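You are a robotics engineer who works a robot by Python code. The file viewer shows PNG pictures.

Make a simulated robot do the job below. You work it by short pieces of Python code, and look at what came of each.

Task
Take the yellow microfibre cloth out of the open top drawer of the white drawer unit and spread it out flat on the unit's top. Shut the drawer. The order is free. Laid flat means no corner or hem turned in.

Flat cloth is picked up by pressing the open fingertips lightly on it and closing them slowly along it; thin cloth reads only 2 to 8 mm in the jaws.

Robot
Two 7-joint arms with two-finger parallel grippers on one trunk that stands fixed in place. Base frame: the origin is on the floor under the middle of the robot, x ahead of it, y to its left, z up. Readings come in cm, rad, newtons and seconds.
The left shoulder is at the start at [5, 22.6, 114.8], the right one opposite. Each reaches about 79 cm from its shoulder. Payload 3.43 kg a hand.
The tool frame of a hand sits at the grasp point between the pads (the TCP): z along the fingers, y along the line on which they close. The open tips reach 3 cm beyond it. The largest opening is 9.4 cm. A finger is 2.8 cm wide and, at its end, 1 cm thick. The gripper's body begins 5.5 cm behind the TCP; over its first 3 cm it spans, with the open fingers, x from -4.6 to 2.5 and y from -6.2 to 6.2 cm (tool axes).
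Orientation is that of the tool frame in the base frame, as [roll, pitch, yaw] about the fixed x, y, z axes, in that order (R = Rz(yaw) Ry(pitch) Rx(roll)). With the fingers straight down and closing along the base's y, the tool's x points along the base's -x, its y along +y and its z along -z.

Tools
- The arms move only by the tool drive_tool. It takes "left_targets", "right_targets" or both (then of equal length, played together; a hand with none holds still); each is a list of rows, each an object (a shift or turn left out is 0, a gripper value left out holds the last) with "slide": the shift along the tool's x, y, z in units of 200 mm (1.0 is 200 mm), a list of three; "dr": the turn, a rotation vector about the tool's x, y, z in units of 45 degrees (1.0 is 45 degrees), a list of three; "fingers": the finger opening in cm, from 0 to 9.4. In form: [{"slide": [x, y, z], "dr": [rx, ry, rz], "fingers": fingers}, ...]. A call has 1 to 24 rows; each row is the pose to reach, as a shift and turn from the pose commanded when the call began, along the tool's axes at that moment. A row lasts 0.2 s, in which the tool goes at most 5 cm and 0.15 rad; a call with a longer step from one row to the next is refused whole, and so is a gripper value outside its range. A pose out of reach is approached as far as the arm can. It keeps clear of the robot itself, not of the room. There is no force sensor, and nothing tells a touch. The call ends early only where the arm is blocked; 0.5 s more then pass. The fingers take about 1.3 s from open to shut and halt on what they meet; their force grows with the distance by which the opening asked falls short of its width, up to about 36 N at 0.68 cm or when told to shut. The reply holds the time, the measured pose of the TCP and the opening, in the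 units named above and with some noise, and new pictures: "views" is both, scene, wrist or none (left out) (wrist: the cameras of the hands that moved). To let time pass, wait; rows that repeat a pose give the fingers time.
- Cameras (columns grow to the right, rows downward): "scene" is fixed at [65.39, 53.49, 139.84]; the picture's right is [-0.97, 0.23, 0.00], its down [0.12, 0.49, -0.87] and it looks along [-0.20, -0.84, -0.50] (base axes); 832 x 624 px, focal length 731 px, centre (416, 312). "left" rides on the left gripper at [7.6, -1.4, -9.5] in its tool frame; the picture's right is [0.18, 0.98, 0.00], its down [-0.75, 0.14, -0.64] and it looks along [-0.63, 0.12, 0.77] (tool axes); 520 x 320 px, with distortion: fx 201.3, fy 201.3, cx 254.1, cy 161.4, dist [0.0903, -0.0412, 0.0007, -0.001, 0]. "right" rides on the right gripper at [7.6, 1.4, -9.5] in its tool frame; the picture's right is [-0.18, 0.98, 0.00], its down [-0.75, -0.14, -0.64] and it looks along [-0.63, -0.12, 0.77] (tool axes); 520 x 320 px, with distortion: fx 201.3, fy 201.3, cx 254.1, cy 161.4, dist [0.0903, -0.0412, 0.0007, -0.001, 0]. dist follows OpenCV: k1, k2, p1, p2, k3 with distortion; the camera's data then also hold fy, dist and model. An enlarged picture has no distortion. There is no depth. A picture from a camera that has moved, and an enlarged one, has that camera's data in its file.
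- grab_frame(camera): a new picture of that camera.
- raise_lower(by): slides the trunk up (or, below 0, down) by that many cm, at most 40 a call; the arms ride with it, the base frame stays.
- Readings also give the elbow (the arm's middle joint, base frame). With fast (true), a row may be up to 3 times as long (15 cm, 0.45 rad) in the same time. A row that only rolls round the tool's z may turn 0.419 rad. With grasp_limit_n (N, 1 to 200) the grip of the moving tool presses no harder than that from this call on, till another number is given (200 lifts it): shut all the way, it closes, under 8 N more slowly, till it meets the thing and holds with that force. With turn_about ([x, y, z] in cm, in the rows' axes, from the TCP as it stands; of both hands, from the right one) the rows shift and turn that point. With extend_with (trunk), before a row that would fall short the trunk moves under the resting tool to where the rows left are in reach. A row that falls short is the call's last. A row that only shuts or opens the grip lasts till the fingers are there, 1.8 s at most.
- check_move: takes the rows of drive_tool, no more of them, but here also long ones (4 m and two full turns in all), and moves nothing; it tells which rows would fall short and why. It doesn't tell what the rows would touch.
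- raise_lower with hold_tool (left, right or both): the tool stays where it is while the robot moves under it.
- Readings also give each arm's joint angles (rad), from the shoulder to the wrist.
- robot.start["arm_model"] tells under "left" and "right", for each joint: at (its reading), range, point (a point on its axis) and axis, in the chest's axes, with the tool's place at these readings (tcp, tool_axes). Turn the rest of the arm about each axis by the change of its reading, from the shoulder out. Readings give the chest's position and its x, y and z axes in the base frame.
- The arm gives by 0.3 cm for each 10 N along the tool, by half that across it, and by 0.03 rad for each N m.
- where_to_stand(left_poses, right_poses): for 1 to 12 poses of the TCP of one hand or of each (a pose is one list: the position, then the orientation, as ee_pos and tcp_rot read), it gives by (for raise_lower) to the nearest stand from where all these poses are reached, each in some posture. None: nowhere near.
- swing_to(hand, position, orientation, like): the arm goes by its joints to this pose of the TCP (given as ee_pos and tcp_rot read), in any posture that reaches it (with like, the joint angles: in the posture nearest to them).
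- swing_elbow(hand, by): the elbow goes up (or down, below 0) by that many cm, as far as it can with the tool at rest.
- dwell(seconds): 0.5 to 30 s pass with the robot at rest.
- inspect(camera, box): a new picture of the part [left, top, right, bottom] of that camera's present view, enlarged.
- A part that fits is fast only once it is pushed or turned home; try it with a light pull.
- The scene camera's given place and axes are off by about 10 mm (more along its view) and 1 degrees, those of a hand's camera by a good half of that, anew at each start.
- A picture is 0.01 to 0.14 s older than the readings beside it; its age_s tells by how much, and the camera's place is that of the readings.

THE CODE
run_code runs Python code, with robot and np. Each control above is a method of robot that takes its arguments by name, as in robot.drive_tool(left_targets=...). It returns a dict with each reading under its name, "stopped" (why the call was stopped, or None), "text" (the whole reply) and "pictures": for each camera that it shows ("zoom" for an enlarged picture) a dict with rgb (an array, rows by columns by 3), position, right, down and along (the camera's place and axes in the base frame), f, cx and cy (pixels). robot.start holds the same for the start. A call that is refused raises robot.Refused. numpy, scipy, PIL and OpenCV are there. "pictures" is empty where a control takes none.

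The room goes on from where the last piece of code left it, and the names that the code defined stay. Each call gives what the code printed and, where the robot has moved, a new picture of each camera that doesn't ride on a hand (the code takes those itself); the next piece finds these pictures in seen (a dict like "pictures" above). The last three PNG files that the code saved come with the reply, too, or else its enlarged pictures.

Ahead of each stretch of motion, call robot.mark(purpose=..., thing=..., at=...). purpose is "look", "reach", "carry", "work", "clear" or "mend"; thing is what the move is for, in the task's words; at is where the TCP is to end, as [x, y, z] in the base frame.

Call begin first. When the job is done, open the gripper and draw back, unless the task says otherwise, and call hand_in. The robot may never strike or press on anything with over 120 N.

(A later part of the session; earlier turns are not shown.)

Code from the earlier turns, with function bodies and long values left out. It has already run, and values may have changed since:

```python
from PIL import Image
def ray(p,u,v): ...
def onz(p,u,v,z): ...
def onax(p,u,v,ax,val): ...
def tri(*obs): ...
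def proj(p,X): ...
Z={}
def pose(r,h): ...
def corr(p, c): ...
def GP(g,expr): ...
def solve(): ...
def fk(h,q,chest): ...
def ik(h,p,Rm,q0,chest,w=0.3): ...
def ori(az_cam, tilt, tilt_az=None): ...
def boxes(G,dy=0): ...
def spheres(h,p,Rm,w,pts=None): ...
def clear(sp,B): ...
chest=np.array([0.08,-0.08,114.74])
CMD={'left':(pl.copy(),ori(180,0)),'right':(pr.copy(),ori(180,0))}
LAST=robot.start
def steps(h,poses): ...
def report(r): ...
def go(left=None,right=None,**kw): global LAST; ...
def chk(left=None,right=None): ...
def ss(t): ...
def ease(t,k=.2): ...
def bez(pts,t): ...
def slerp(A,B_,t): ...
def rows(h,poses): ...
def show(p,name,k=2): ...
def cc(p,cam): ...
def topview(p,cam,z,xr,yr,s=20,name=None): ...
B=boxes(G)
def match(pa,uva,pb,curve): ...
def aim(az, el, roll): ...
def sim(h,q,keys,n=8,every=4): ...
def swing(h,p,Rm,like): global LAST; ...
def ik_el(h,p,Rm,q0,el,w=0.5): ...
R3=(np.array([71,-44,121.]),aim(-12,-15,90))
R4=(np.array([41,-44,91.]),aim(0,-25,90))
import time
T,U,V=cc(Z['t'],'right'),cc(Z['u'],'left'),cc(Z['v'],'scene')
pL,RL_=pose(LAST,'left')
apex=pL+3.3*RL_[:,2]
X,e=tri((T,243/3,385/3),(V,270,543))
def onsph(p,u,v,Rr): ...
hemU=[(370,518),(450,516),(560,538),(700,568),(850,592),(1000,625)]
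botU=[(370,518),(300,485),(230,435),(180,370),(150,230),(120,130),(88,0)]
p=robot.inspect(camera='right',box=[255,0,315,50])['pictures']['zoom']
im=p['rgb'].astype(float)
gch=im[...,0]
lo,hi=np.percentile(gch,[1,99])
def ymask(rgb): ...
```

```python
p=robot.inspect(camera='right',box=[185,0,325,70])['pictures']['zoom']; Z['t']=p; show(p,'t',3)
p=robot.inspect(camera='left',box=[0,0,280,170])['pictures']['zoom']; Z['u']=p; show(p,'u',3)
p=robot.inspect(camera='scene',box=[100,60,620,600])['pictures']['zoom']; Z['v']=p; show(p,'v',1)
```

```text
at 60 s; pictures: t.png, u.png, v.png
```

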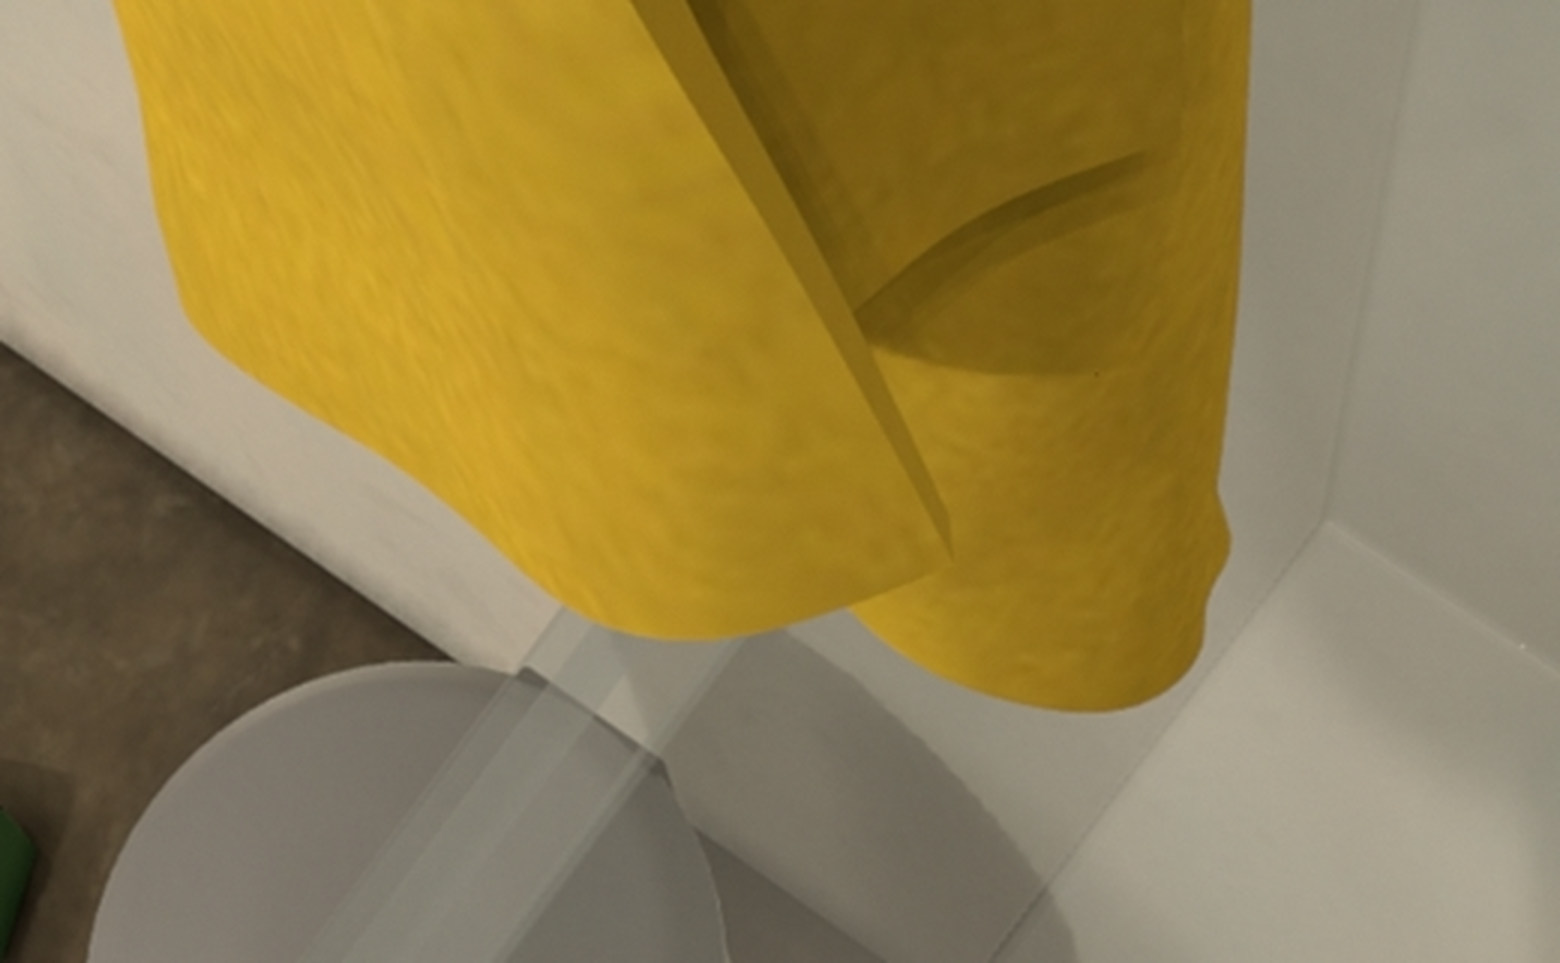

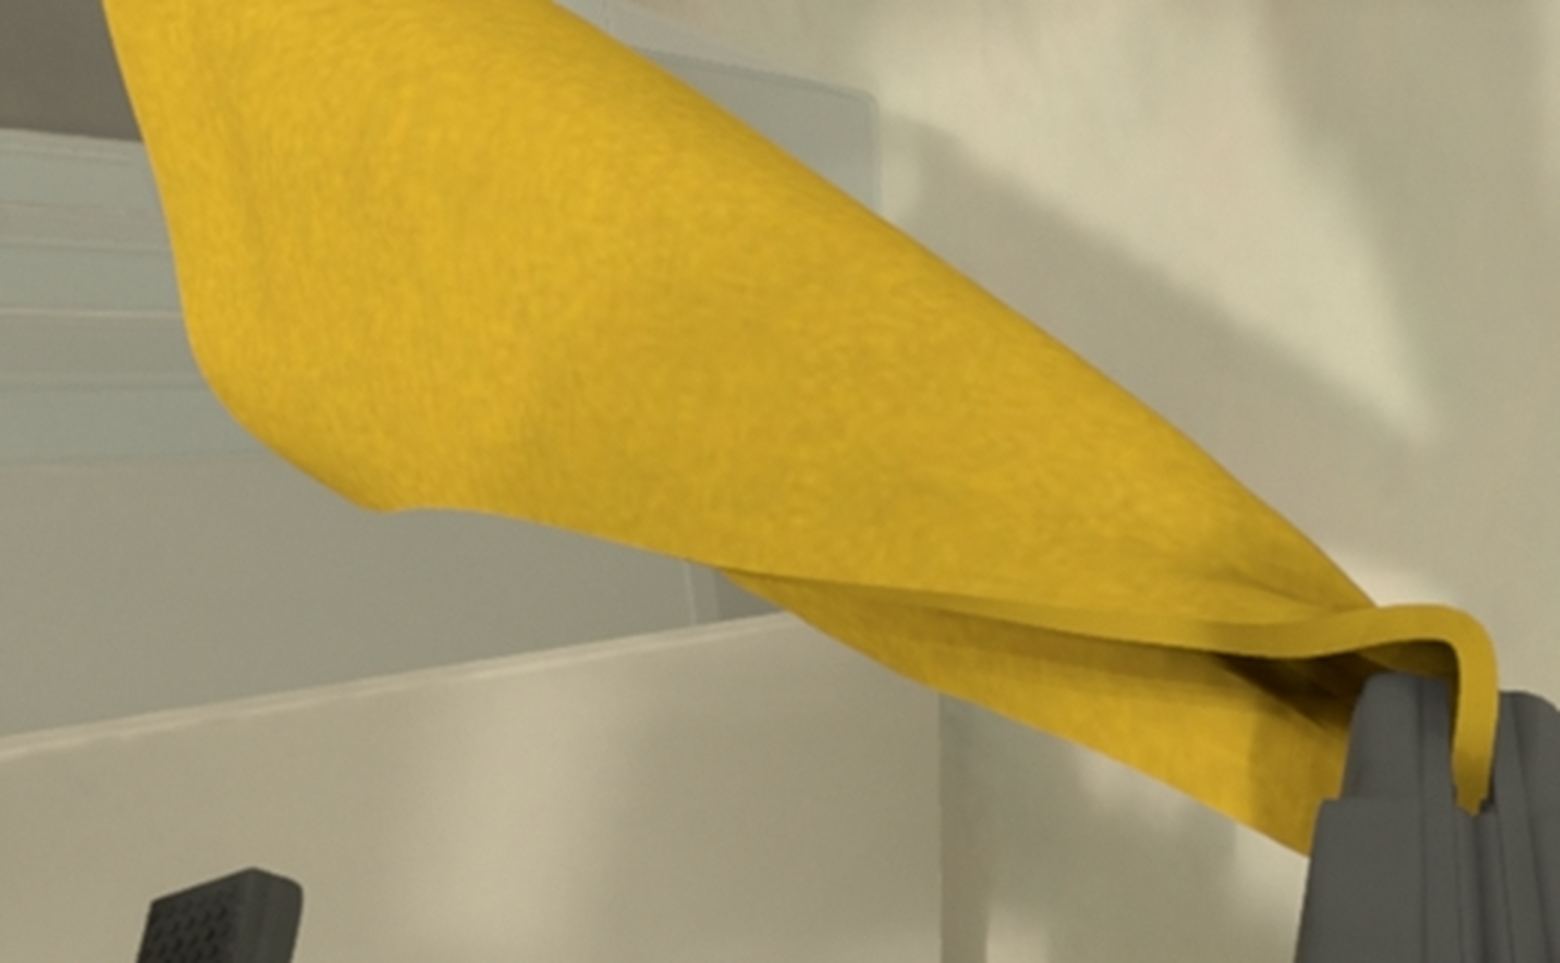

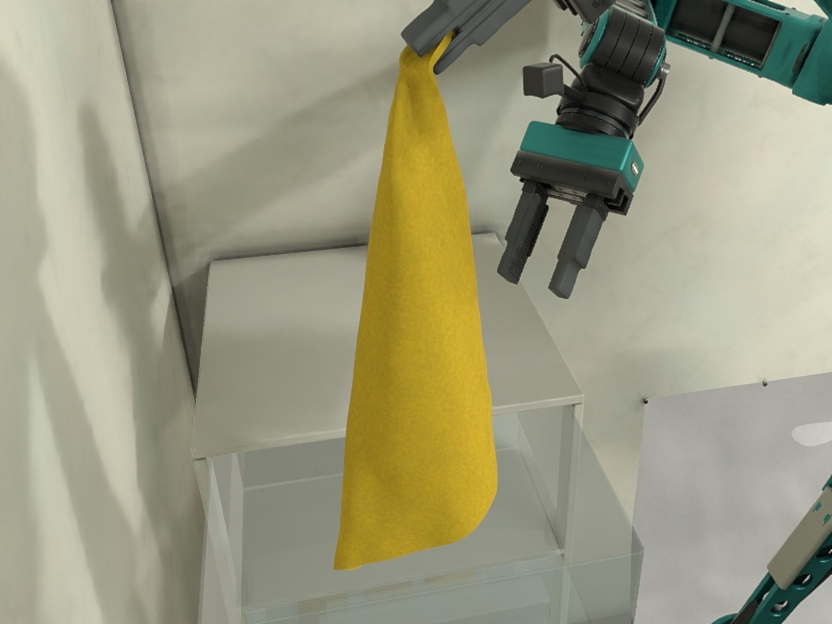

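```python
T,U=cc(Z['t'],'right'),cc(Z['u'],'left')
X,e=tri((T,953/3,560/3),(U,382/3,513/3)); print('FF',X,e,np.linalg.norm(X-apex)); FFc=X
hemU=[(382,513),(450,508),(560,528),(720,565),(850,590),(1000,622)]
for uv in [(890,380),(810,230),(720,60)]: print(match(T,(uv[0]/3,uv[1]/3),U,[(a_/3,b_/3) for a_,b_ in hemU]))
botU=[(382,513),(310,475),(240,425),(195,360),(172,250),(135,120),(103,0)]
for uv in [(850,606),(720,638),(600,625),(520,570),(400,470)]: print(match(T,(uv[0]/3,uv[1]/3),U,[(a_/3,b_/3) for a_,b_ in botU]))
qr=np.array(LAST['right_joint angles']); ql=np.array(LAST['left_joint angles'])
Gp=(np.array([54,-8,103.]),aim(85,-15,0)); Gr=(np.array([54.5,0,101.5]),aim(85,-15,0))
q_=sim('right',qr,[CMD['right'],Gp,Gr,(np.array([62,-19,115.]),aim(35,-15,45)),R3],every=4)
print(); sim('left',ql,[CMD['left'],(np.array([57,5.5,130.]),aim(-30,-38,90)),(np.array([63,-3,126.]),aim(-30,-25,180)),(np.array([71,-13,121.]),aim(-30,-12,270)),(np.array([41,-13,91.]),aim(-45,-25,270))],every=4)
```

```text
FF [ 55.61  -0.38 101.34] [0.19, 0.19] 27.701632984847496
(array([ 55.46,   0.15, 102.89]), 0.0, array([128., 171.]))
(array([ 55.33,   0.62, 104.09]), 0.01, array([131., 171.]))
(array([ 55.22,   1.07, 105.25]), 0.01, array([135., 170.]))
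(array([ 54.89,   0.29, 100.88]), 0.01, array([104., 159.]))
(array([ 54.21,   1.14, 100.6 ]), 0.0, array([ 84., 145.]))
(array([ 53.88,   2.21, 100.26]), 0.0, array([ 69., 125.]))
(array([ 53.77,   2.9 , 100.56]), 0.0, array([ 64., 115.]))
(array([54.1 ,  4.65, 99.99]), 0.0, array([56., 80.]))
[ 50.75  -7.   105.5 ] [ 1.55  0.89 -1.53  1.85 -1.27  0.6  -0.3 ] 0.0 [ 25.84 -44.91 114.38]
[ 54.  -8. 103.] [ 1.15  0.73 -1.13  1.42 -0.74  0.94 -1.24] 0.0 [ 27.24 -41.46 105.7 ]
[ 54.25  -4.   102.25] [ 1.16  0.64 -1.16  1.41 -0.78  0.87 -1.22] 0.0 [ 28.7  -39.35 105.25]
[ 54.5   0.  101.5] [ 1.17  0.55 -1.2   1.38 -0.82  0.8  -1.19] 0.0 [ 30.11 -36.9  104.88]
[ 58.25  -9.5  108.25] [ 1.39  0.83 -1.31  1.61 -1.16  0.55 -0.96] 0.0 [ 26.8  -43.68 111.22]
[ 62. -19. 115.] [ 1.56  0.98 -1.39  1.69 -1.77  0.44 -0.56] 0.0 [ 23.61 -46.8  114.93]
[ 66.5 -31.5 118. ] [ 1.7   1.   -1.45  1.49 -2.    0.65 -0.68] 0.0 [ 22.99 -47.12 117.31]
[ 71. -44. 121.] [ 1.77  0.91 -1.52  1.15 -2.3   0.68 -0.81] 0.0 [ 24.9  -45.38 118.88]

[ 57.    5.5 130. ] [ 1.86  0.32 -1.06  1.42  1.06 -1.6  -0.8 ] 0.0 [ 32.9   30.46 124.17]
[ 57.    5.5 130. ] [ 1.8   0.38 -0.96  1.4   1.23 -1.48 -1.12] 0.0 [ 32.89  32.24 122.35]
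[ 60.     1.25 128.  ] [ 1.67  0.27 -0.9   1.36  1.07 -1.34 -0.36] 0.0 [ 34.47  29.22 118.92]
[ 63.  -3. 126.] [ 1.55  0.12 -0.82  1.3   0.78 -1.25  0.43] 0.0 [ 35.43  24.66 115.44]
[ 67.   -8.  123.5] [ 1.43 -0.09 -0.67  1.09  0.58 -1.04  1.06] 0.0 [ 35.16  18.63 112.05]
[ 71. -13. 121.] [ 1.41 -0.33 -0.48  0.74  0.29 -0.74  1.75] 0.0 [ 33.44  11.77 111.99]
[ 56. -13. 106.] [ 0.78 -0.14 -0.7   1.62  0.17 -1.05  1.83] 0.0 [27.22 16.81 94.63]
[ 41. -13.  91.] [ 0.32  0.05 -0.94  1.95  0.01 -0.99  1.88] 0.0 [15.76 22.28 86.24]
at 60 s; pictures: none, as the robot has not moved
```

```python
RG=aim(97,-8,0); fR=RG[:,2]; gR=np.array([54.7,1.0,102.1])-1.6*fR; preR=gR-6*fR
for el in [(30,-34,100),(28,-28,96),(26,-22,94)]:
    q1,e=ik_el('right',preR,RG,np.array([1.1,.5,-.9,1.2,-.8,1.1,-1.5]),np.array(el)); print('POSTURE',q1,e,fk('right',q1,chest)[2][3])
    for t in np.linspace(0,1,6)[1:]:
        p,Rm,pts=fk('right',qr+(q1-qr)*t,chest); print('  ',p,Rm[:,2],pts[3],clear(spheres('right',p,Rm,3.8,pts),B)[:1])
    sim('right',q1,[(preR,RG),(gR,RG),(np.array([64,-19,114.]),aim(42,-12,45)),R3,(R4[0],aim(5,-25,90))],every=4)
```

```text
POSTURE [ 1.01  0.4  -0.68  1.06 -0.97  1.4  -1.32] 0.0005530363337329649 [ 30.01 -33.21 100.81]
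   [ 50.03  -4.53 108.2 ] [ 0.38  0.54 -0.75] [ 29.35 -40.63 118.5 ] [(('elbow', 'wallY'), 5.9)]
   [ 51.88  -3.48 108.05] [ 0.23  0.64 -0.73] [ 30.89 -38.79 114.51] [(('elbow', 'wallY'), 7.7)]
   [ 53.32  -3.26 107.36] [ 0.07  0.77 -0.63] [ 31.56 -36.93 110.1 ] [(('elbow', 'wallY'), 9.6)]
   [ 54.57  -4.18 105.88] [-0.07  0.9  -0.43] [ 31.28 -35.07 105.46] [(('elbow', 'wallY'), 11.4)]
   [ 55.62  -6.47 103.16] [-0.12  0.98 -0.14] [ 30.01 -33.21 100.81] [(('fore', 'top'), 10.7)]
[ 55.26  -3.52 102.74] [ 1.    0.35 -0.7   1.08 -0.99  1.34 -1.31] 0.0 [ 30.21 -31.98 100.31]
[ 54.89  -0.57 102.32] [ 0.99  0.31 -0.73  1.1  -1.02  1.29 -1.3 ] 0.0 [ 30.46 -30.59  99.92]
[ 59.45  -9.79 108.16] [ 1.02  0.58 -0.68  1.4  -1.28  0.99 -1.21] 0.0 [ 28.16 -38.24 102.46]
[ 64. -19. 114.] [ 1.07  0.75 -0.67  1.52 -1.66  0.73 -1.1 ] 0.0 [ 26.08 -42.45 105.07]
[ 67.5 -31.5 117.5] [ 1.26  0.85 -0.76  1.42 -2.06  0.85 -1.02] 0.0 [ 25.57 -44.57 109.62]
[ 71. -44. 121.] [ 1.42  0.82 -0.86  1.15 -2.49  0.85 -1.08] 0.0 [ 26.93 -43.75 112.74]
[ 56. -44. 106.] [ 0.9   1.43 -0.91  1.86 -2.52  0.59 -0.63] 0.0 [ 10.34 -52.51 112.1 ]
[ 41. -44.  91.] [ 2.04  1.96 -2.48  2.09 -2.86  0.22 -0.61] 0.0 [ -3.43 -51.22 108.61]
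POSTURE [ 0.9   0.18 -0.22  1.06 -1.4   1.63 -1.23] 0.001370127963500126 [ 29.72 -27.55  97.54]
   [ 50.29  -3.   110.77] [ 0.43  0.54 -0.72] [ 30.15 -39.55 118.24] [(('elbow', 'wallY'), 6.9)]
   [ 52.47  -1.5  112.5 ] [ 0.32  0.65 -0.69] [ 32.13 -36.58 113.62] [(('elbow', 'wallY'), 9.9)]
   [ 54.36  -1.88 112.19] [ 0.17  0.77 -0.61] [ 32.78 -33.57 108.38] [(('elbow', 'wallY'), 12.9)]
   [ 55.68  -3.8  109.11] [-0.    0.9  -0.44] [ 31.98 -30.56 102.89] [(('elbow', 'top'), 12.5)]
   [ 55.62  -6.47 103.16] [-0.12  0.98 -0.14] [ 29.72 -27.55  97.54] [(('fore', 'top'), 8.4)]
[ 55.26  -3.52 102.74] [ 0.88  0.13 -0.24  1.08 -1.43  1.58 -1.22] 0.0 [ 29.57 -26.15  97.  ]
[ 54.89  -0.57 102.32] [ 0.87  0.09 -0.27  1.1  -1.46  1.53 -1.21] 0.0 [ 29.45 -24.7   96.61]
[ 59.45  -9.79 108.16] [ 0.87  0.28 -0.21  1.4  -1.69  1.33 -1.18] 0.0 [ 28.68 -30.7   97.28]
[ 64. -19. 114.] [ 0.89  0.41 -0.16  1.52 -1.98  1.1  -1.22] 0.0 [ 28.11 -34.38  98.65]
[ 67.5 -31.5 117.5] [ 1.06  0.57 -0.24  1.42 -2.31  1.12 -1.25] 0.0 [ 28.51 -38.68 103.75]
[ 71. -44. 121.] [ 1.24  0.63 -0.38  1.15 -2.69  0.98 -1.33] 0.0 [ 29.35 -39.9  108.4 ]
[ 56. -44. 106.] [ 0.32  0.98  0.03  1.86 -2.44  0.9  -1.21] 0.0 [ 12.3  -47.89  99.34]
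[ 41. -44.  91.] [-0.62  0.79  0.54  2.09 -2.13  0.55 -1.66] 0.0 [ -5.55 -45.    97.02]
POSTURE [ 0.89 -0.01  0.11  1.06 -1.73  1.83 -1.22] 0.0028147916815716807 [ 29.88 -22.54  97.07]
   [ 50.38  -1.84 113.25] [ 0.48  0.55 -0.69] [ 30.74 -38.61 118.4 ] [(('elbow', 'wallY'), 7.9)]
   [ 52.71  -0.33 116.99] [ 0.41  0.65 -0.64] [ 33.05 -34.63 113.67] [(('elbow', 'wallY'), 11.9)]
   [ 55.11  -1.69 117.02] [ 0.26  0.77 -0.58] [ 33.73 -30.6  108.2 ] [(('elbow', 'wallY'), 15.9)]
   [ 56.71  -4.39 112.15] [ 0.06  0.9  -0.43] [ 32.67 -26.57 102.48] [(('elbow', 'top'), 11.9)]
   [ 55.61  -6.47 103.16] [-0.12  0.98 -0.14] [ 29.88 -22.54  97.07] [(('fore', 'top'), 8.1)]
[ 55.26  -3.52 102.74] [ 0.86 -0.06  0.09  1.08 -1.75  1.78 -1.22] 0.0 [ 29.45 -20.99  96.57]
[ 54.89  -0.57 102.32] [ 0.85 -0.11  0.06  1.1  -1.78  1.74 -1.22] 0.0 [ 29.04 -19.46  96.23]
[ 59.45  -9.79 108.16] [ 0.85  0.04  0.09  1.4  -1.97  1.57 -1.24] 0.0 [ 29.25 -24.12  96.28]
[ 64. -19. 114.] [ 0.88  0.16  0.11  1.52 -2.2   1.33 -1.36] 0.0 [ 29.53 -27.59  97.29]
[ 67.5 -31.5 117.5] [ 1.03  0.36  0.03  1.42 -2.5   1.27 -1.42] 0.0 [ 30.52 -33.28 101.84]
[ 71. -44. 121.] [ 1.2   0.47 -0.1   1.15 -2.84  1.04 -1.51] 0.0 [ 31.06 -36.32 106.68]
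[ 56. -44. 106.] [ 0.4   0.61  0.26  1.86 -2.53  1.14 -1.57] 0.0 [ 16.36 -40.53  92.83]
[ 41. -44.  91.] [-0.33  0.43  0.64  2.09 -2.12  0.94 -2.01] 0.0 [ -2.09 -36.29  88.49]
at 60 s; pictures: none, as the robot has not moved
```

```python
preR=gR-5.5*fR; p0,R0=CMD['right']; n=12
Rp=[(bez([p0,(54,-7,107),preR],ease(i/n)),slerp(R0,RG,ease(i/n)),4.0) for i in range(1,n+1)]
q_=qr.copy(); ys=[]
for ps in Rp: q_,e=ik('right',ps[0],ps[1],q_,chest); ys.append(fk('right',q_,chest)[2][3][1])
print(steps('right',Rp),np.array(ys)); assert min(ys)>-45.5
robot.mark(purpose='reach',thing='second corner of the yellow microfibre cloth',at=[float(v) for v in gR])
r=go(right=Rp)
r=robot.swing_elbow(hand='right',by=float(96.8-r['right_elbow'][2])); LAST=r; report(r)
p=robot.grab_frame(camera='right')['pictures']['right']; Z['t']=p; show(p,'t',2)
p=robot.inspect(camera='left',box=[0,30,160,170])['pictures']['zoom']; Z['u']=p; show(p,'u',2)
```

```text
(np.float64(1.21), 0.117) [-42.62 -43.16 -43.75 -44.03 -43.92 -43.39 -42.45 -41.14 -39.51 -37.63 -36.25 -35.75]
t 62.5 stopped None chest [-0.01, -0.02, 114.94]
left [ 57.03   5.4  130.1 ] err [ 0.03 -0.1   0.1 ] roterr [0.001, 0.002, 0.001] w 0.29 elbow [32.78, 27.63, 126.17] q [1.925, 0.22, -1.152, 1.34, 0.942, -1.749, -0.553]
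right [ 55.58  -5.87 103.13] err [0.02 0.11 0.04] roterr [0.005, 0.0, 0.003] w 4.04 elbow [30.49, -35.65, 104.67] q [1.164, 0.508, -1.086, 1.059, -0.602, 1.255, -1.468]
t 64.3 stopped None chest [-0.01, 0.02, 114.79]
left [ 57.     5.39 130.13] err [ 0.   -0.11  0.13] roterr [0.001, 0.002, 0.001] w 0.29 elbow [32.78, 27.63, 126.17] q [1.929, 0.218, -1.152, 1.335, 0.942, -1.749, -0.555]
right [ 55.55  -5.88 103.12] err [-0.01  0.1   0.03] roterr [0.002, 0.002, 0.001] w 4.04 elbow [29.56, -27.31, 97.53] q [0.895, 0.183, -0.248, 1.063, -1.375, 1.609, -1.227]
at 64 s; pictures: scene, t.png, u.png
```

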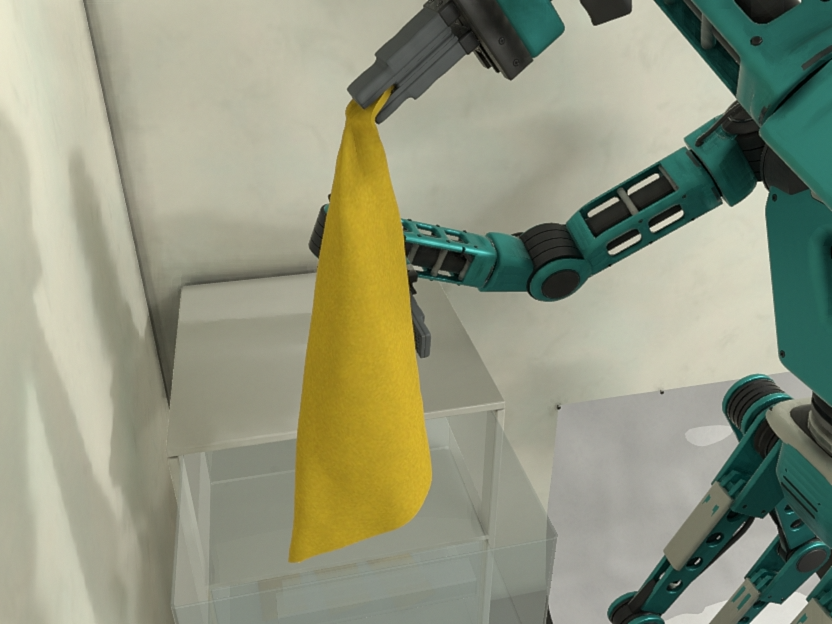

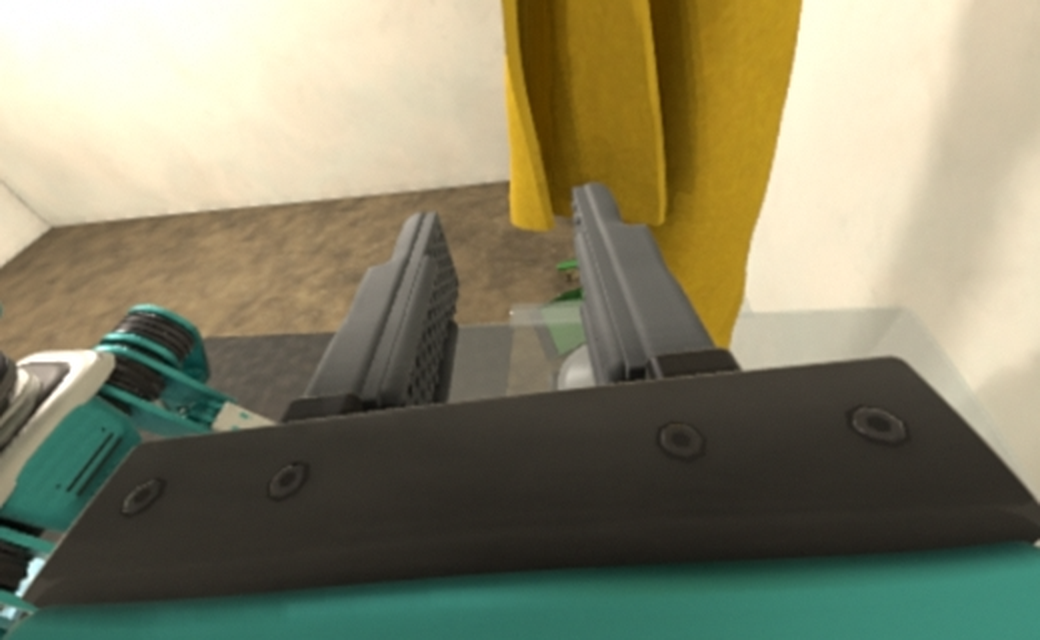

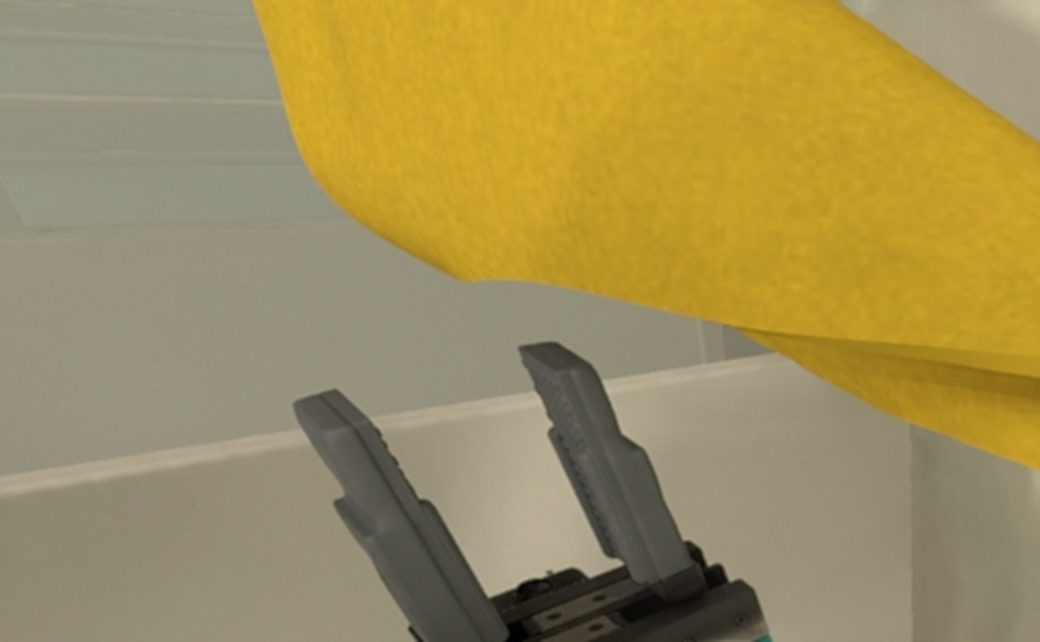

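```python
p=robot.inspect(camera='right',box=[220,0,420,160])['pictures']['zoom']; Z['t']=p; 
im=np.clip((p['rgb'].astype(float)/255)**0.8*255*1.1,0,255).astype(np.uint8); Image.fromarray(im).resize((1560,963),Image.LANCZOS).save('t.png')
p=robot.inspect(camera='left',box=[0,30,160,170])['pictures']['zoom']; Z['u']=p; show(p,'u',2)
```

```text
at 64 s; pictures: t.png, u.png
```

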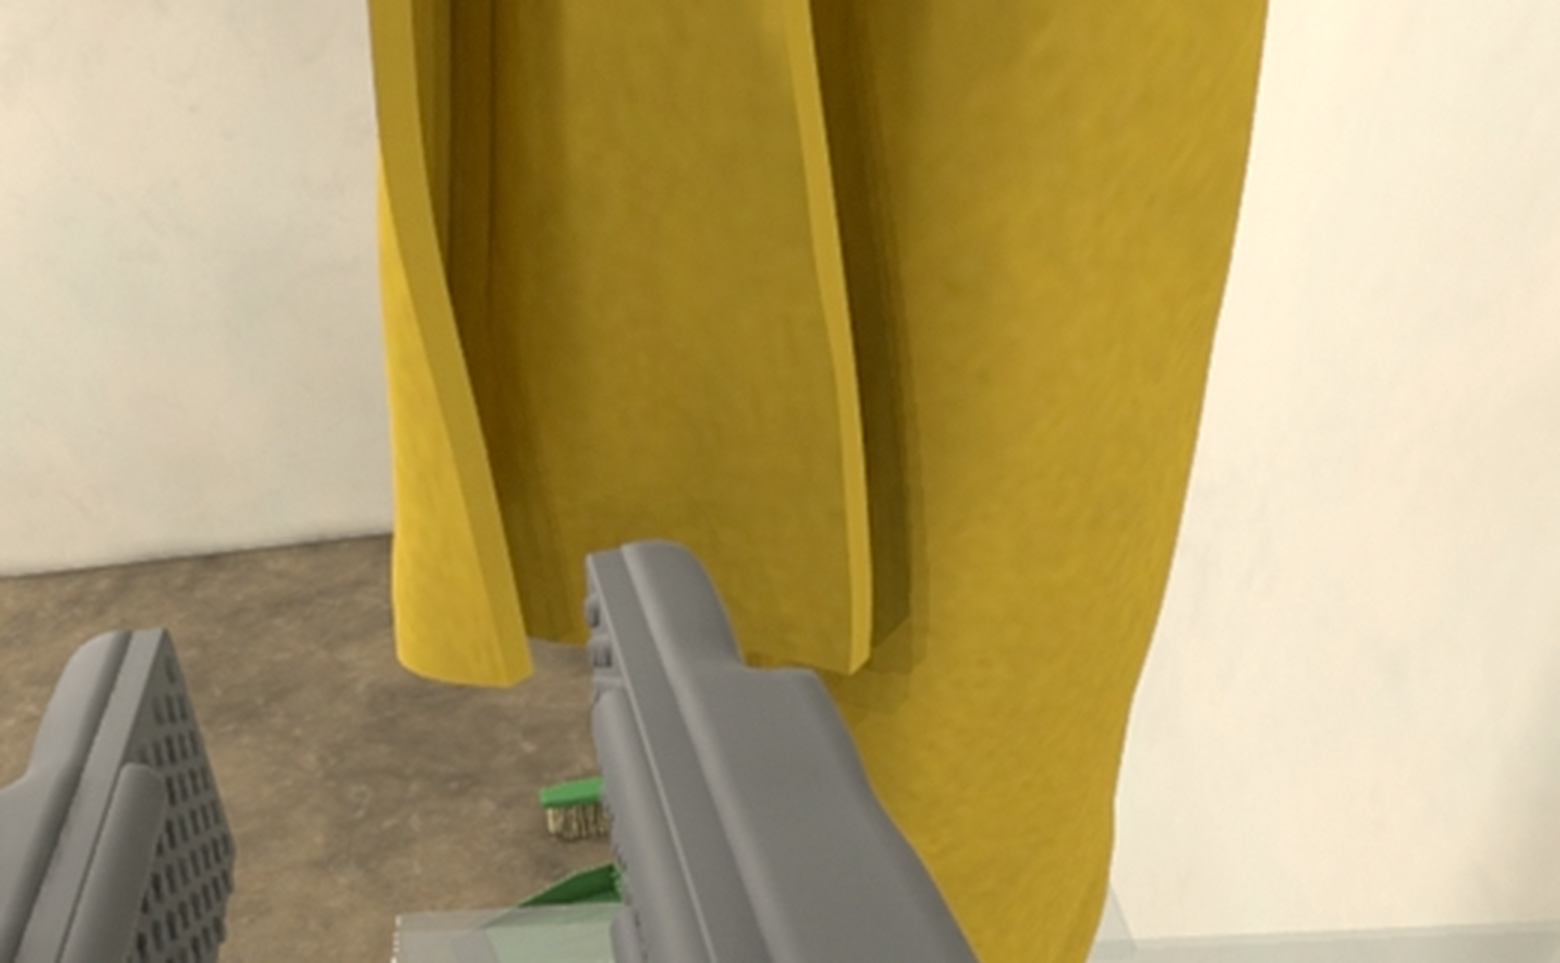

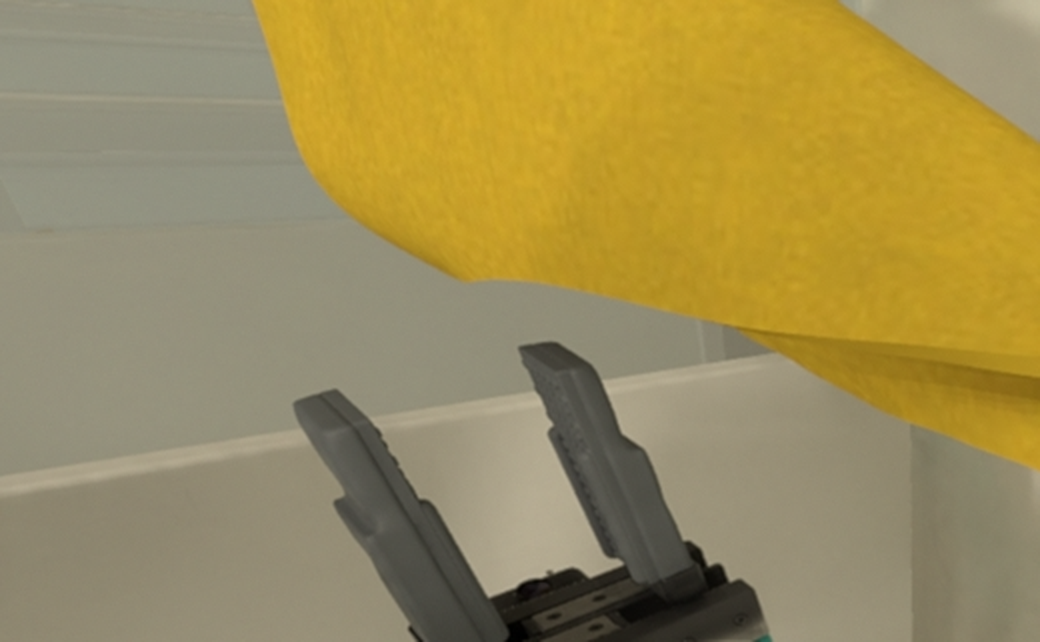

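```python
T,U=cc(Z['t'],'right'),cc(Z['u'],'left')
X,e=tri((T,512/3,686/3),(U,465/2,281/2)); pR,RR=pose(LAST,'right'); print(X,e,'in tool at grasp',RG.T@(X-gR))
for uv in [(400,655),(490,560),(450,400)]:
    print(match(T,(uv[0]/3,uv[1]/3),U,[(a_/2,b_/2) for a_,b_ in [(300,155),(320,190),(370,230),(465,281),(510,280),(580,290),(740,328)]]))
print('other corner',tri((T,860/3,668/3),(cc(Z['w'],'right'),900/3,80/3)))
print('left cam check of right fingertip',tri((T,588/3,555/3),(U,555/2,343/2)),pR+RR@np.array([1.4,2.02,3]))
```

```text
[ 56.1   -0.83 101.4 ] [0.11, 0.11] in tool at grasp [-0.97  1.17 -0.27]
(array([ 54.32,   1.06, 100.69]), 0.0, array([170., 103.]))
(array([ 55.86,  -0.27, 102.75]), 0.0, array([232., 140.]))
(array([ 55.57,   0.37, 104.36]), 0.01, array([236., 140.]))
other corner (array([60.28,  1.01, 99.69]), [0.18, 0.18])
left cam check of right fingertip (array([ 57.14,  -1.88, 103.65]), [0.11, 0.11]) [ 57.17  -2.49 104.09]
at 64 s; pictures: none, as the robot has not moved
```

```python
gR=np.array([55.35,-1.1,102.6]); p0=CMD['right'][0]
Rp=[(p0+(gR-p0)*ss(i/6),RG,3.6) for i in range(1,7)]+[(gR,RG,0)]
r=go(right=Rp,views='wrist'); show(r['pictures']['right'],'r13')
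p=robot.inspect(camera='left',box=[0,30,160,170])['pictures']['zoom']; show(p,'l13',2)
```

```text
t 66.9 stopped None chest [-0.01, 0.03, 114.79]
left [ 57.02   5.4  130.11] err [ 0.02 -0.1   0.11] roterr [0.001, 0.002, 0.001] w 0.29 elbow [32.78, 27.63, 126.17] q [1.929, 0.218, -1.152, 1.337, 0.942, -1.749, -0.555]
right [ 55.21  -1.08 102.57] err [-0.14  0.02 -0.03] roterr [0.003, 0.001, -0.0] w 0.29 elbow [29.94, -25.34, 97.25] q [0.894, 0.11, -0.304, 1.063, -1.41, 1.524, -1.223]
at 67 s; pictures: scene, r13.png, l13.png
```

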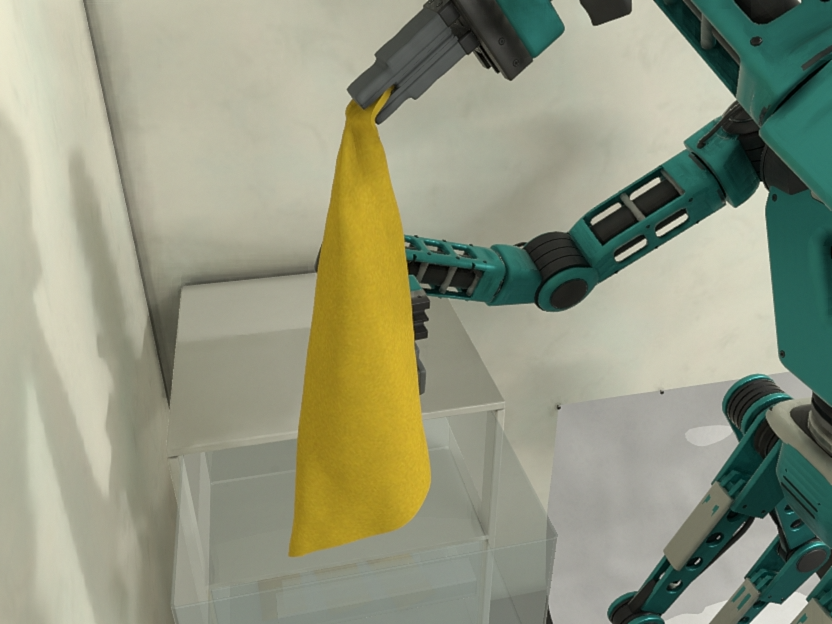

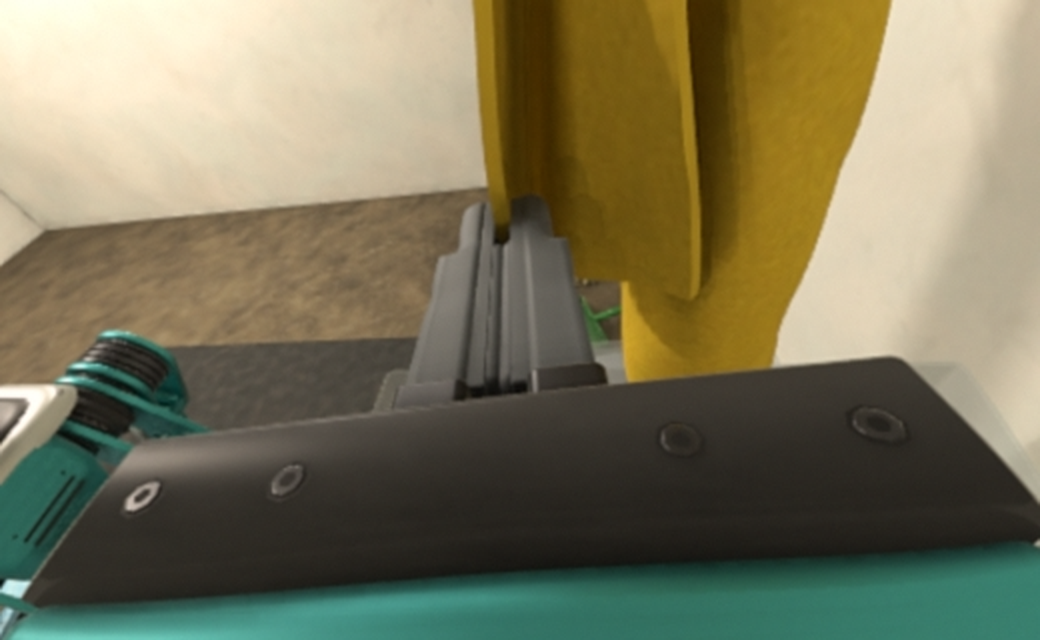

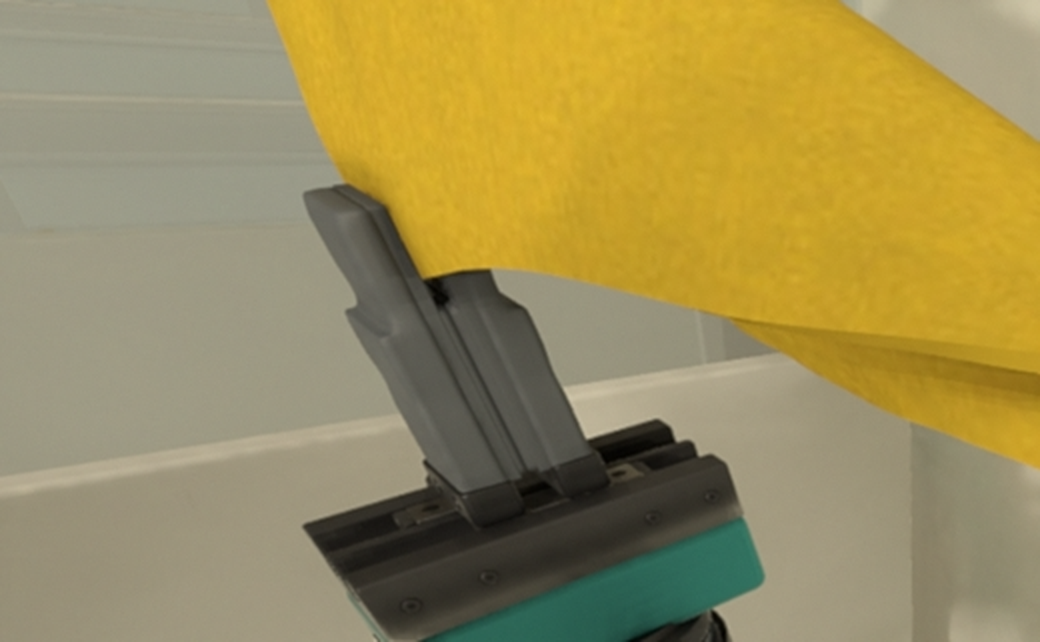

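```python
EXL,EXR=np.array([1.4,0,1.2]),np.array([1.4,0,0.8]); TPc=np.array([1.4,0,3.])
def gaps(a_,b_): return np.linalg.norm(a_[0]+a_[1]@EXL-b_[0]-b_[1]@EXR),np.linalg.norm(a_[0]+a_[1]@TPc-b_[0]-b_[1]@TPc)
print('now',gaps(CMD['left'],CMD['right']))
pL0=CMD['left'][0]; pR0=CMD['right'][0]
d0=pR0-pL0; L0=np.linalg.norm(d0); d0/=L0; d1=np.array([0.02,-1,0]); d1/=np.linalg.norm(d1)
Lp=[];Rp=[]
for i in range(1,25):
    s=ease(i/24,.15)
    a_=(bez([pL0,(60,5,132),(65,-4,127)],s),aim(5-35*s,-38+23*s,90+180*s))
    om=np.arccos(d0@d1); d=(np.sin((1-s)*om)*d0+np.sin(s*om)*d1)/np.sin(om)
    Rm=aim(97-105*s,-8-7*s,90*s)
    lim=26.3-1.3*np.sin(np.pi*min(1,s*1.0))**0.5
    Ls=np.arange(33,20,-0.02)
    for Lx in Ls:
        g1,g2=gaps(a_,(a_[0]+d*Lx,Rm))
        if g1<=lim and g2<=24.7+max(0,1.5-6*s): break
    Lp.append(a_); Rp.append((a_[0]+d*Lx,Rm))
print(steps('left',Lp),steps('right',Rp)); chk(Lp,Rp)
def simboth(Lp,Rp,ev=3):
    qa_=np.array(LAST['left_joint angles']); qb_=np.array(LAST['right_joint angles']); ch=np.array(LAST['chest position'])
    for i,(a_,b_) in enumerate(zip(Lp,Rp)):
        qa_,e1=ik('left',a_[0],a_[1],qa_,ch); qb_,e2=ik('right',b_[0],b_[1],qb_,ch)
        sa=spheres('left',a_[0],a_[1],.3,fk('left',qa_,ch)[2]); sb=spheres('right',b_[0],b_[1],.3,fk('right',qb_,ch)[2])
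        dm=min((np.linalg.norm(x[1]-y[1])-x[2]-y[2],x[0],y[0]) for x in sa for y in sb)
        if i%ev==ev-1 or i==0: print(i,a_[0],b_[0],np.array(gaps(a_,b_)),round(dm[0],1),'\n    ',qa_,qb_,round(e1+e2,2),fk('right',qb_,ch)[2][3],clear(sa,B)[0],clear(sb,B)[0])
simboth(Lp,Rp)
```

```text
now (np.float64(26.48660263223301), np.float64(25.459648974642974))
(np.float64(0.99), 0.149) (np.float64(2.13), 0.109)
every row is in reach
0 [ 57.04   5.49 130.03] [ 55.42  -1.27 103.05] [26.1  25.06] 18.3 
     [ 1.92  0.22 -1.15  1.34  0.94 -1.74 -0.54] [ 0.89  0.12 -0.3   1.08 -1.41  1.52 -1.22] 0.0 [ 29.77 -25.5   97.35] (('tip', 'wallX'), 20.1) (('fore', 'top'), 8.3)
2 [ 57.38   5.41 130.22] [ 55.85  -3.21 104.06] [25.72 24.53] 19.3 
     [ 1.9   0.22 -1.12  1.35  0.91 -1.73 -0.4 ] [ 0.85  0.16 -0.27  1.2  -1.45  1.46 -1.22] 0.0 [ 28.9  -26.97  96.47] (('tip', 'wallX'), 19.7) (('fore', 'top'), 8.3)
5 [ 58.32   4.93 130.53] [ 57.04  -8.47 106.66] [25.27 23.75] 21.0 
     [ 1.83  0.22 -1.03  1.37  0.83 -1.67 -0.04] [ 0.78  0.27 -0.2   1.43 -1.56  1.31 -1.23] 0.0 [ 26.96 -30.36  95.22] (('tip', 'wallX'), 18.6) (('fore', 'top'), 9.2)
8 [ 59.37   4.09 130.54] [ 58.37 -13.77 109.68] [25.05 23.34] 22.1 
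     [ 1.75  0.21 -0.94  1.39  0.74 -1.6   0.32] [ 0.75  0.37 -0.14  1.59 -1.72  1.19 -1.22] 0.0 [ 25.76 -33.35  95.34] (('tip', 'wallX'), 17.5) (('fore', 'top'), 11.0)
11 [ 60.5    2.88 130.25] [ 59.82 -18.9  113.12] [24.98 23.28] 21.3 
     [ 1.66  0.17 -0.84  1.39  0.66 -1.53  0.68] [ 0.77  0.46 -0.13  1.69 -1.92  1.12 -1.19] 0.0 [ 25.47 -35.93  96.68] (('tip', 'wallX'), 16.4) (('elbow', 'wallY'), 10.6)
14 [ 61.72   1.29 129.66] [ 61.39 -23.71 116.94] [25.07 23.57] 18.3 
     [ 1.56  0.12 -0.74  1.38  0.58 -1.45  1.02] [ 0.86  0.54 -0.15  1.73 -2.17  1.12 -1.14] 0.0 [ 26.14 -37.89  99.17] (('tip', 'wallX'), 15.2) (('elbow', 'wallY'), 8.6)
17 [ 63.03  -0.65 128.76] [ 63.07 -28.01 121.06] [25.29 24.15] 15.2 
     [ 1.47  0.04 -0.63  1.36  0.5  -1.35  1.35] [ 1.01  0.59 -0.24  1.69 -2.42  1.18 -1.11] 0.0 [ 27.63 -38.92 102.72] (('tip', 'wallX'), 14.0) (('elbow', 'wallY'), 7.6)
20 [ 64.39  -2.93 127.59] [ 64.81 -31.33 125.26] [25.4  24.68] 13.0 
     [ 1.38 -0.06 -0.51  1.31  0.44 -1.24  1.65] [ 1.2   0.58 -0.37  1.58 -2.66  1.27 -1.14] 0.0 [ 29.64 -38.67 107.12] (('tip', 'wallX'), 12.5) (('elbow', 'wallY'), 7.8)
23 [ 65.  -4. 127.] [ 65.57 -32.27 127.  ] [25.23 24.7 ] 12.3 
     [ 1.35 -0.11 -0.46  1.27  0.42 -1.19  1.77] [ 1.29  0.56 -0.43  1.51 -2.75  1.32 -1.16] 0.0 [ 30.57 -38.06 109.2 ] (('tip', 'wallX'), 11.9) (('elbow', 'wallY'), 8.4)
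at 67 s; pictures: scene
```

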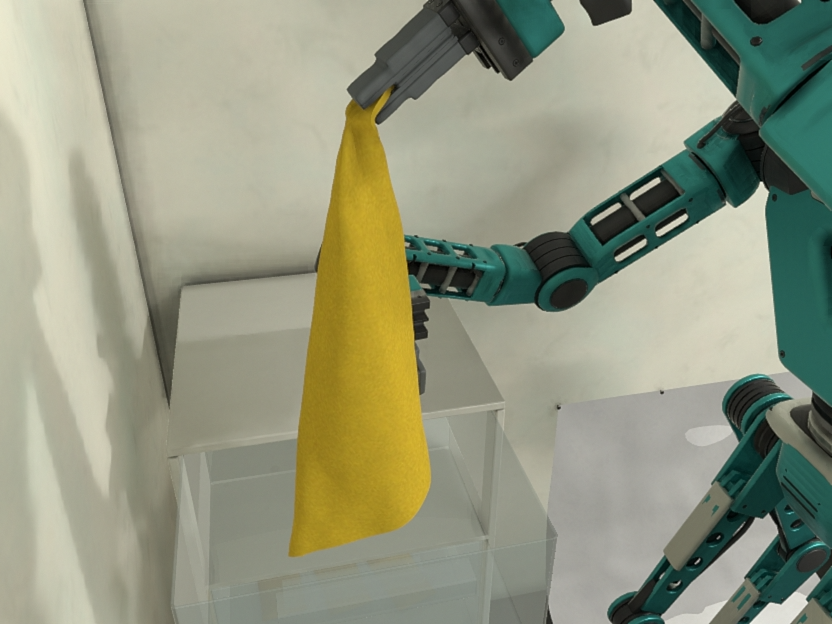

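```python
robot.mark(purpose='carry',thing='yellow microfibre cloth',at=[65,-4,127])
r=go(Lp,Rp,views='wrist'); show(r['pictures']['left'],'l14'); show(r['pictures']['right'],'r14')
```

```text
t 72.2 stopped None chest [0.1, -0.07, 114.64]
left [ 64.92  -3.97 126.97] err [-0.08  0.03 -0.03] roterr [-0.003, 0.003, -0.002] w 0.29 elbow [34.98, 19.11, 110.13] q [1.361, -0.089, -0.485, 1.272, 0.443, -1.178, 1.784]
right [ 65.47 -32.26 127.04] err [-0.1   0.01  0.04] roterr [0.001, 0.0, -0.004] w 0.27 elbow [29.89, -39.31, 109.8] q [1.319, 0.606, -0.503, 1.51, -2.712, 1.307, -1.107]
at 72 s; pictures: scene, l14.png, r14.png
```

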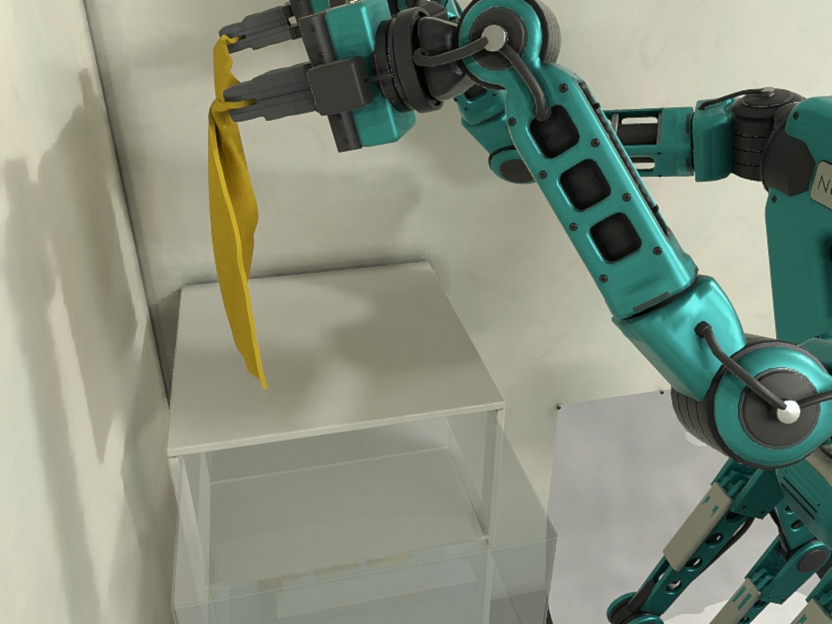

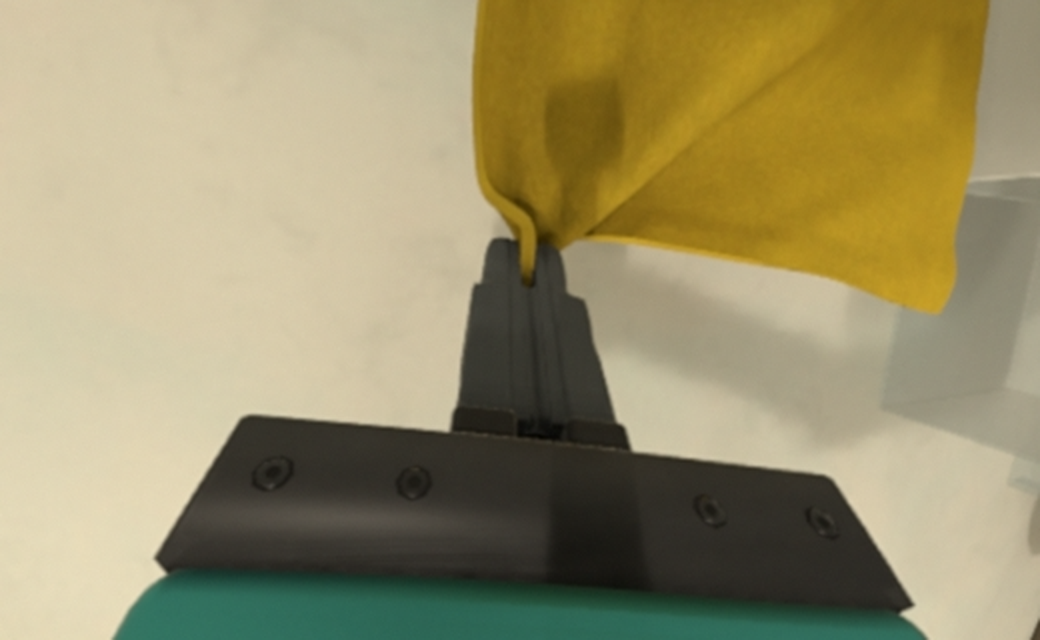

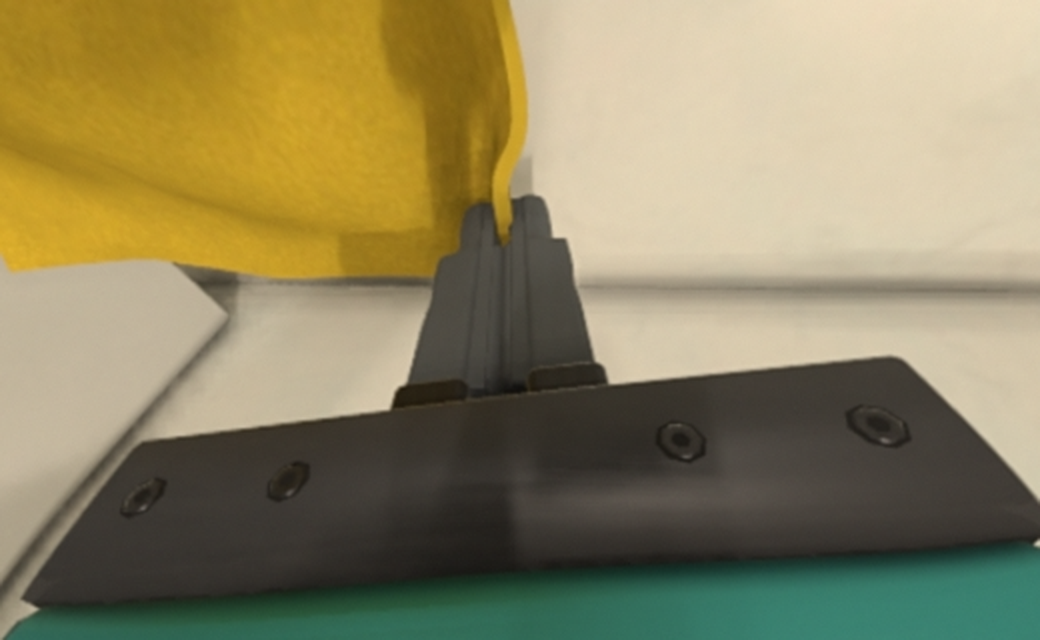

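```python
time.sleep(3)
Sx=robot.inspect(camera='scene',box=[100,0,400,420])['pictures']['zoom']; show(Sx,'s15',1)
Lx=robot.grab_frame(camera='left')['pictures']['left']; show(Lx,'l15'); Rx=robot.grab_frame(camera='right')['pictures']['right']; show(Rx,'r15')
```

```text
at 76 s; pictures: s15.png, l15.png, r15.png
```

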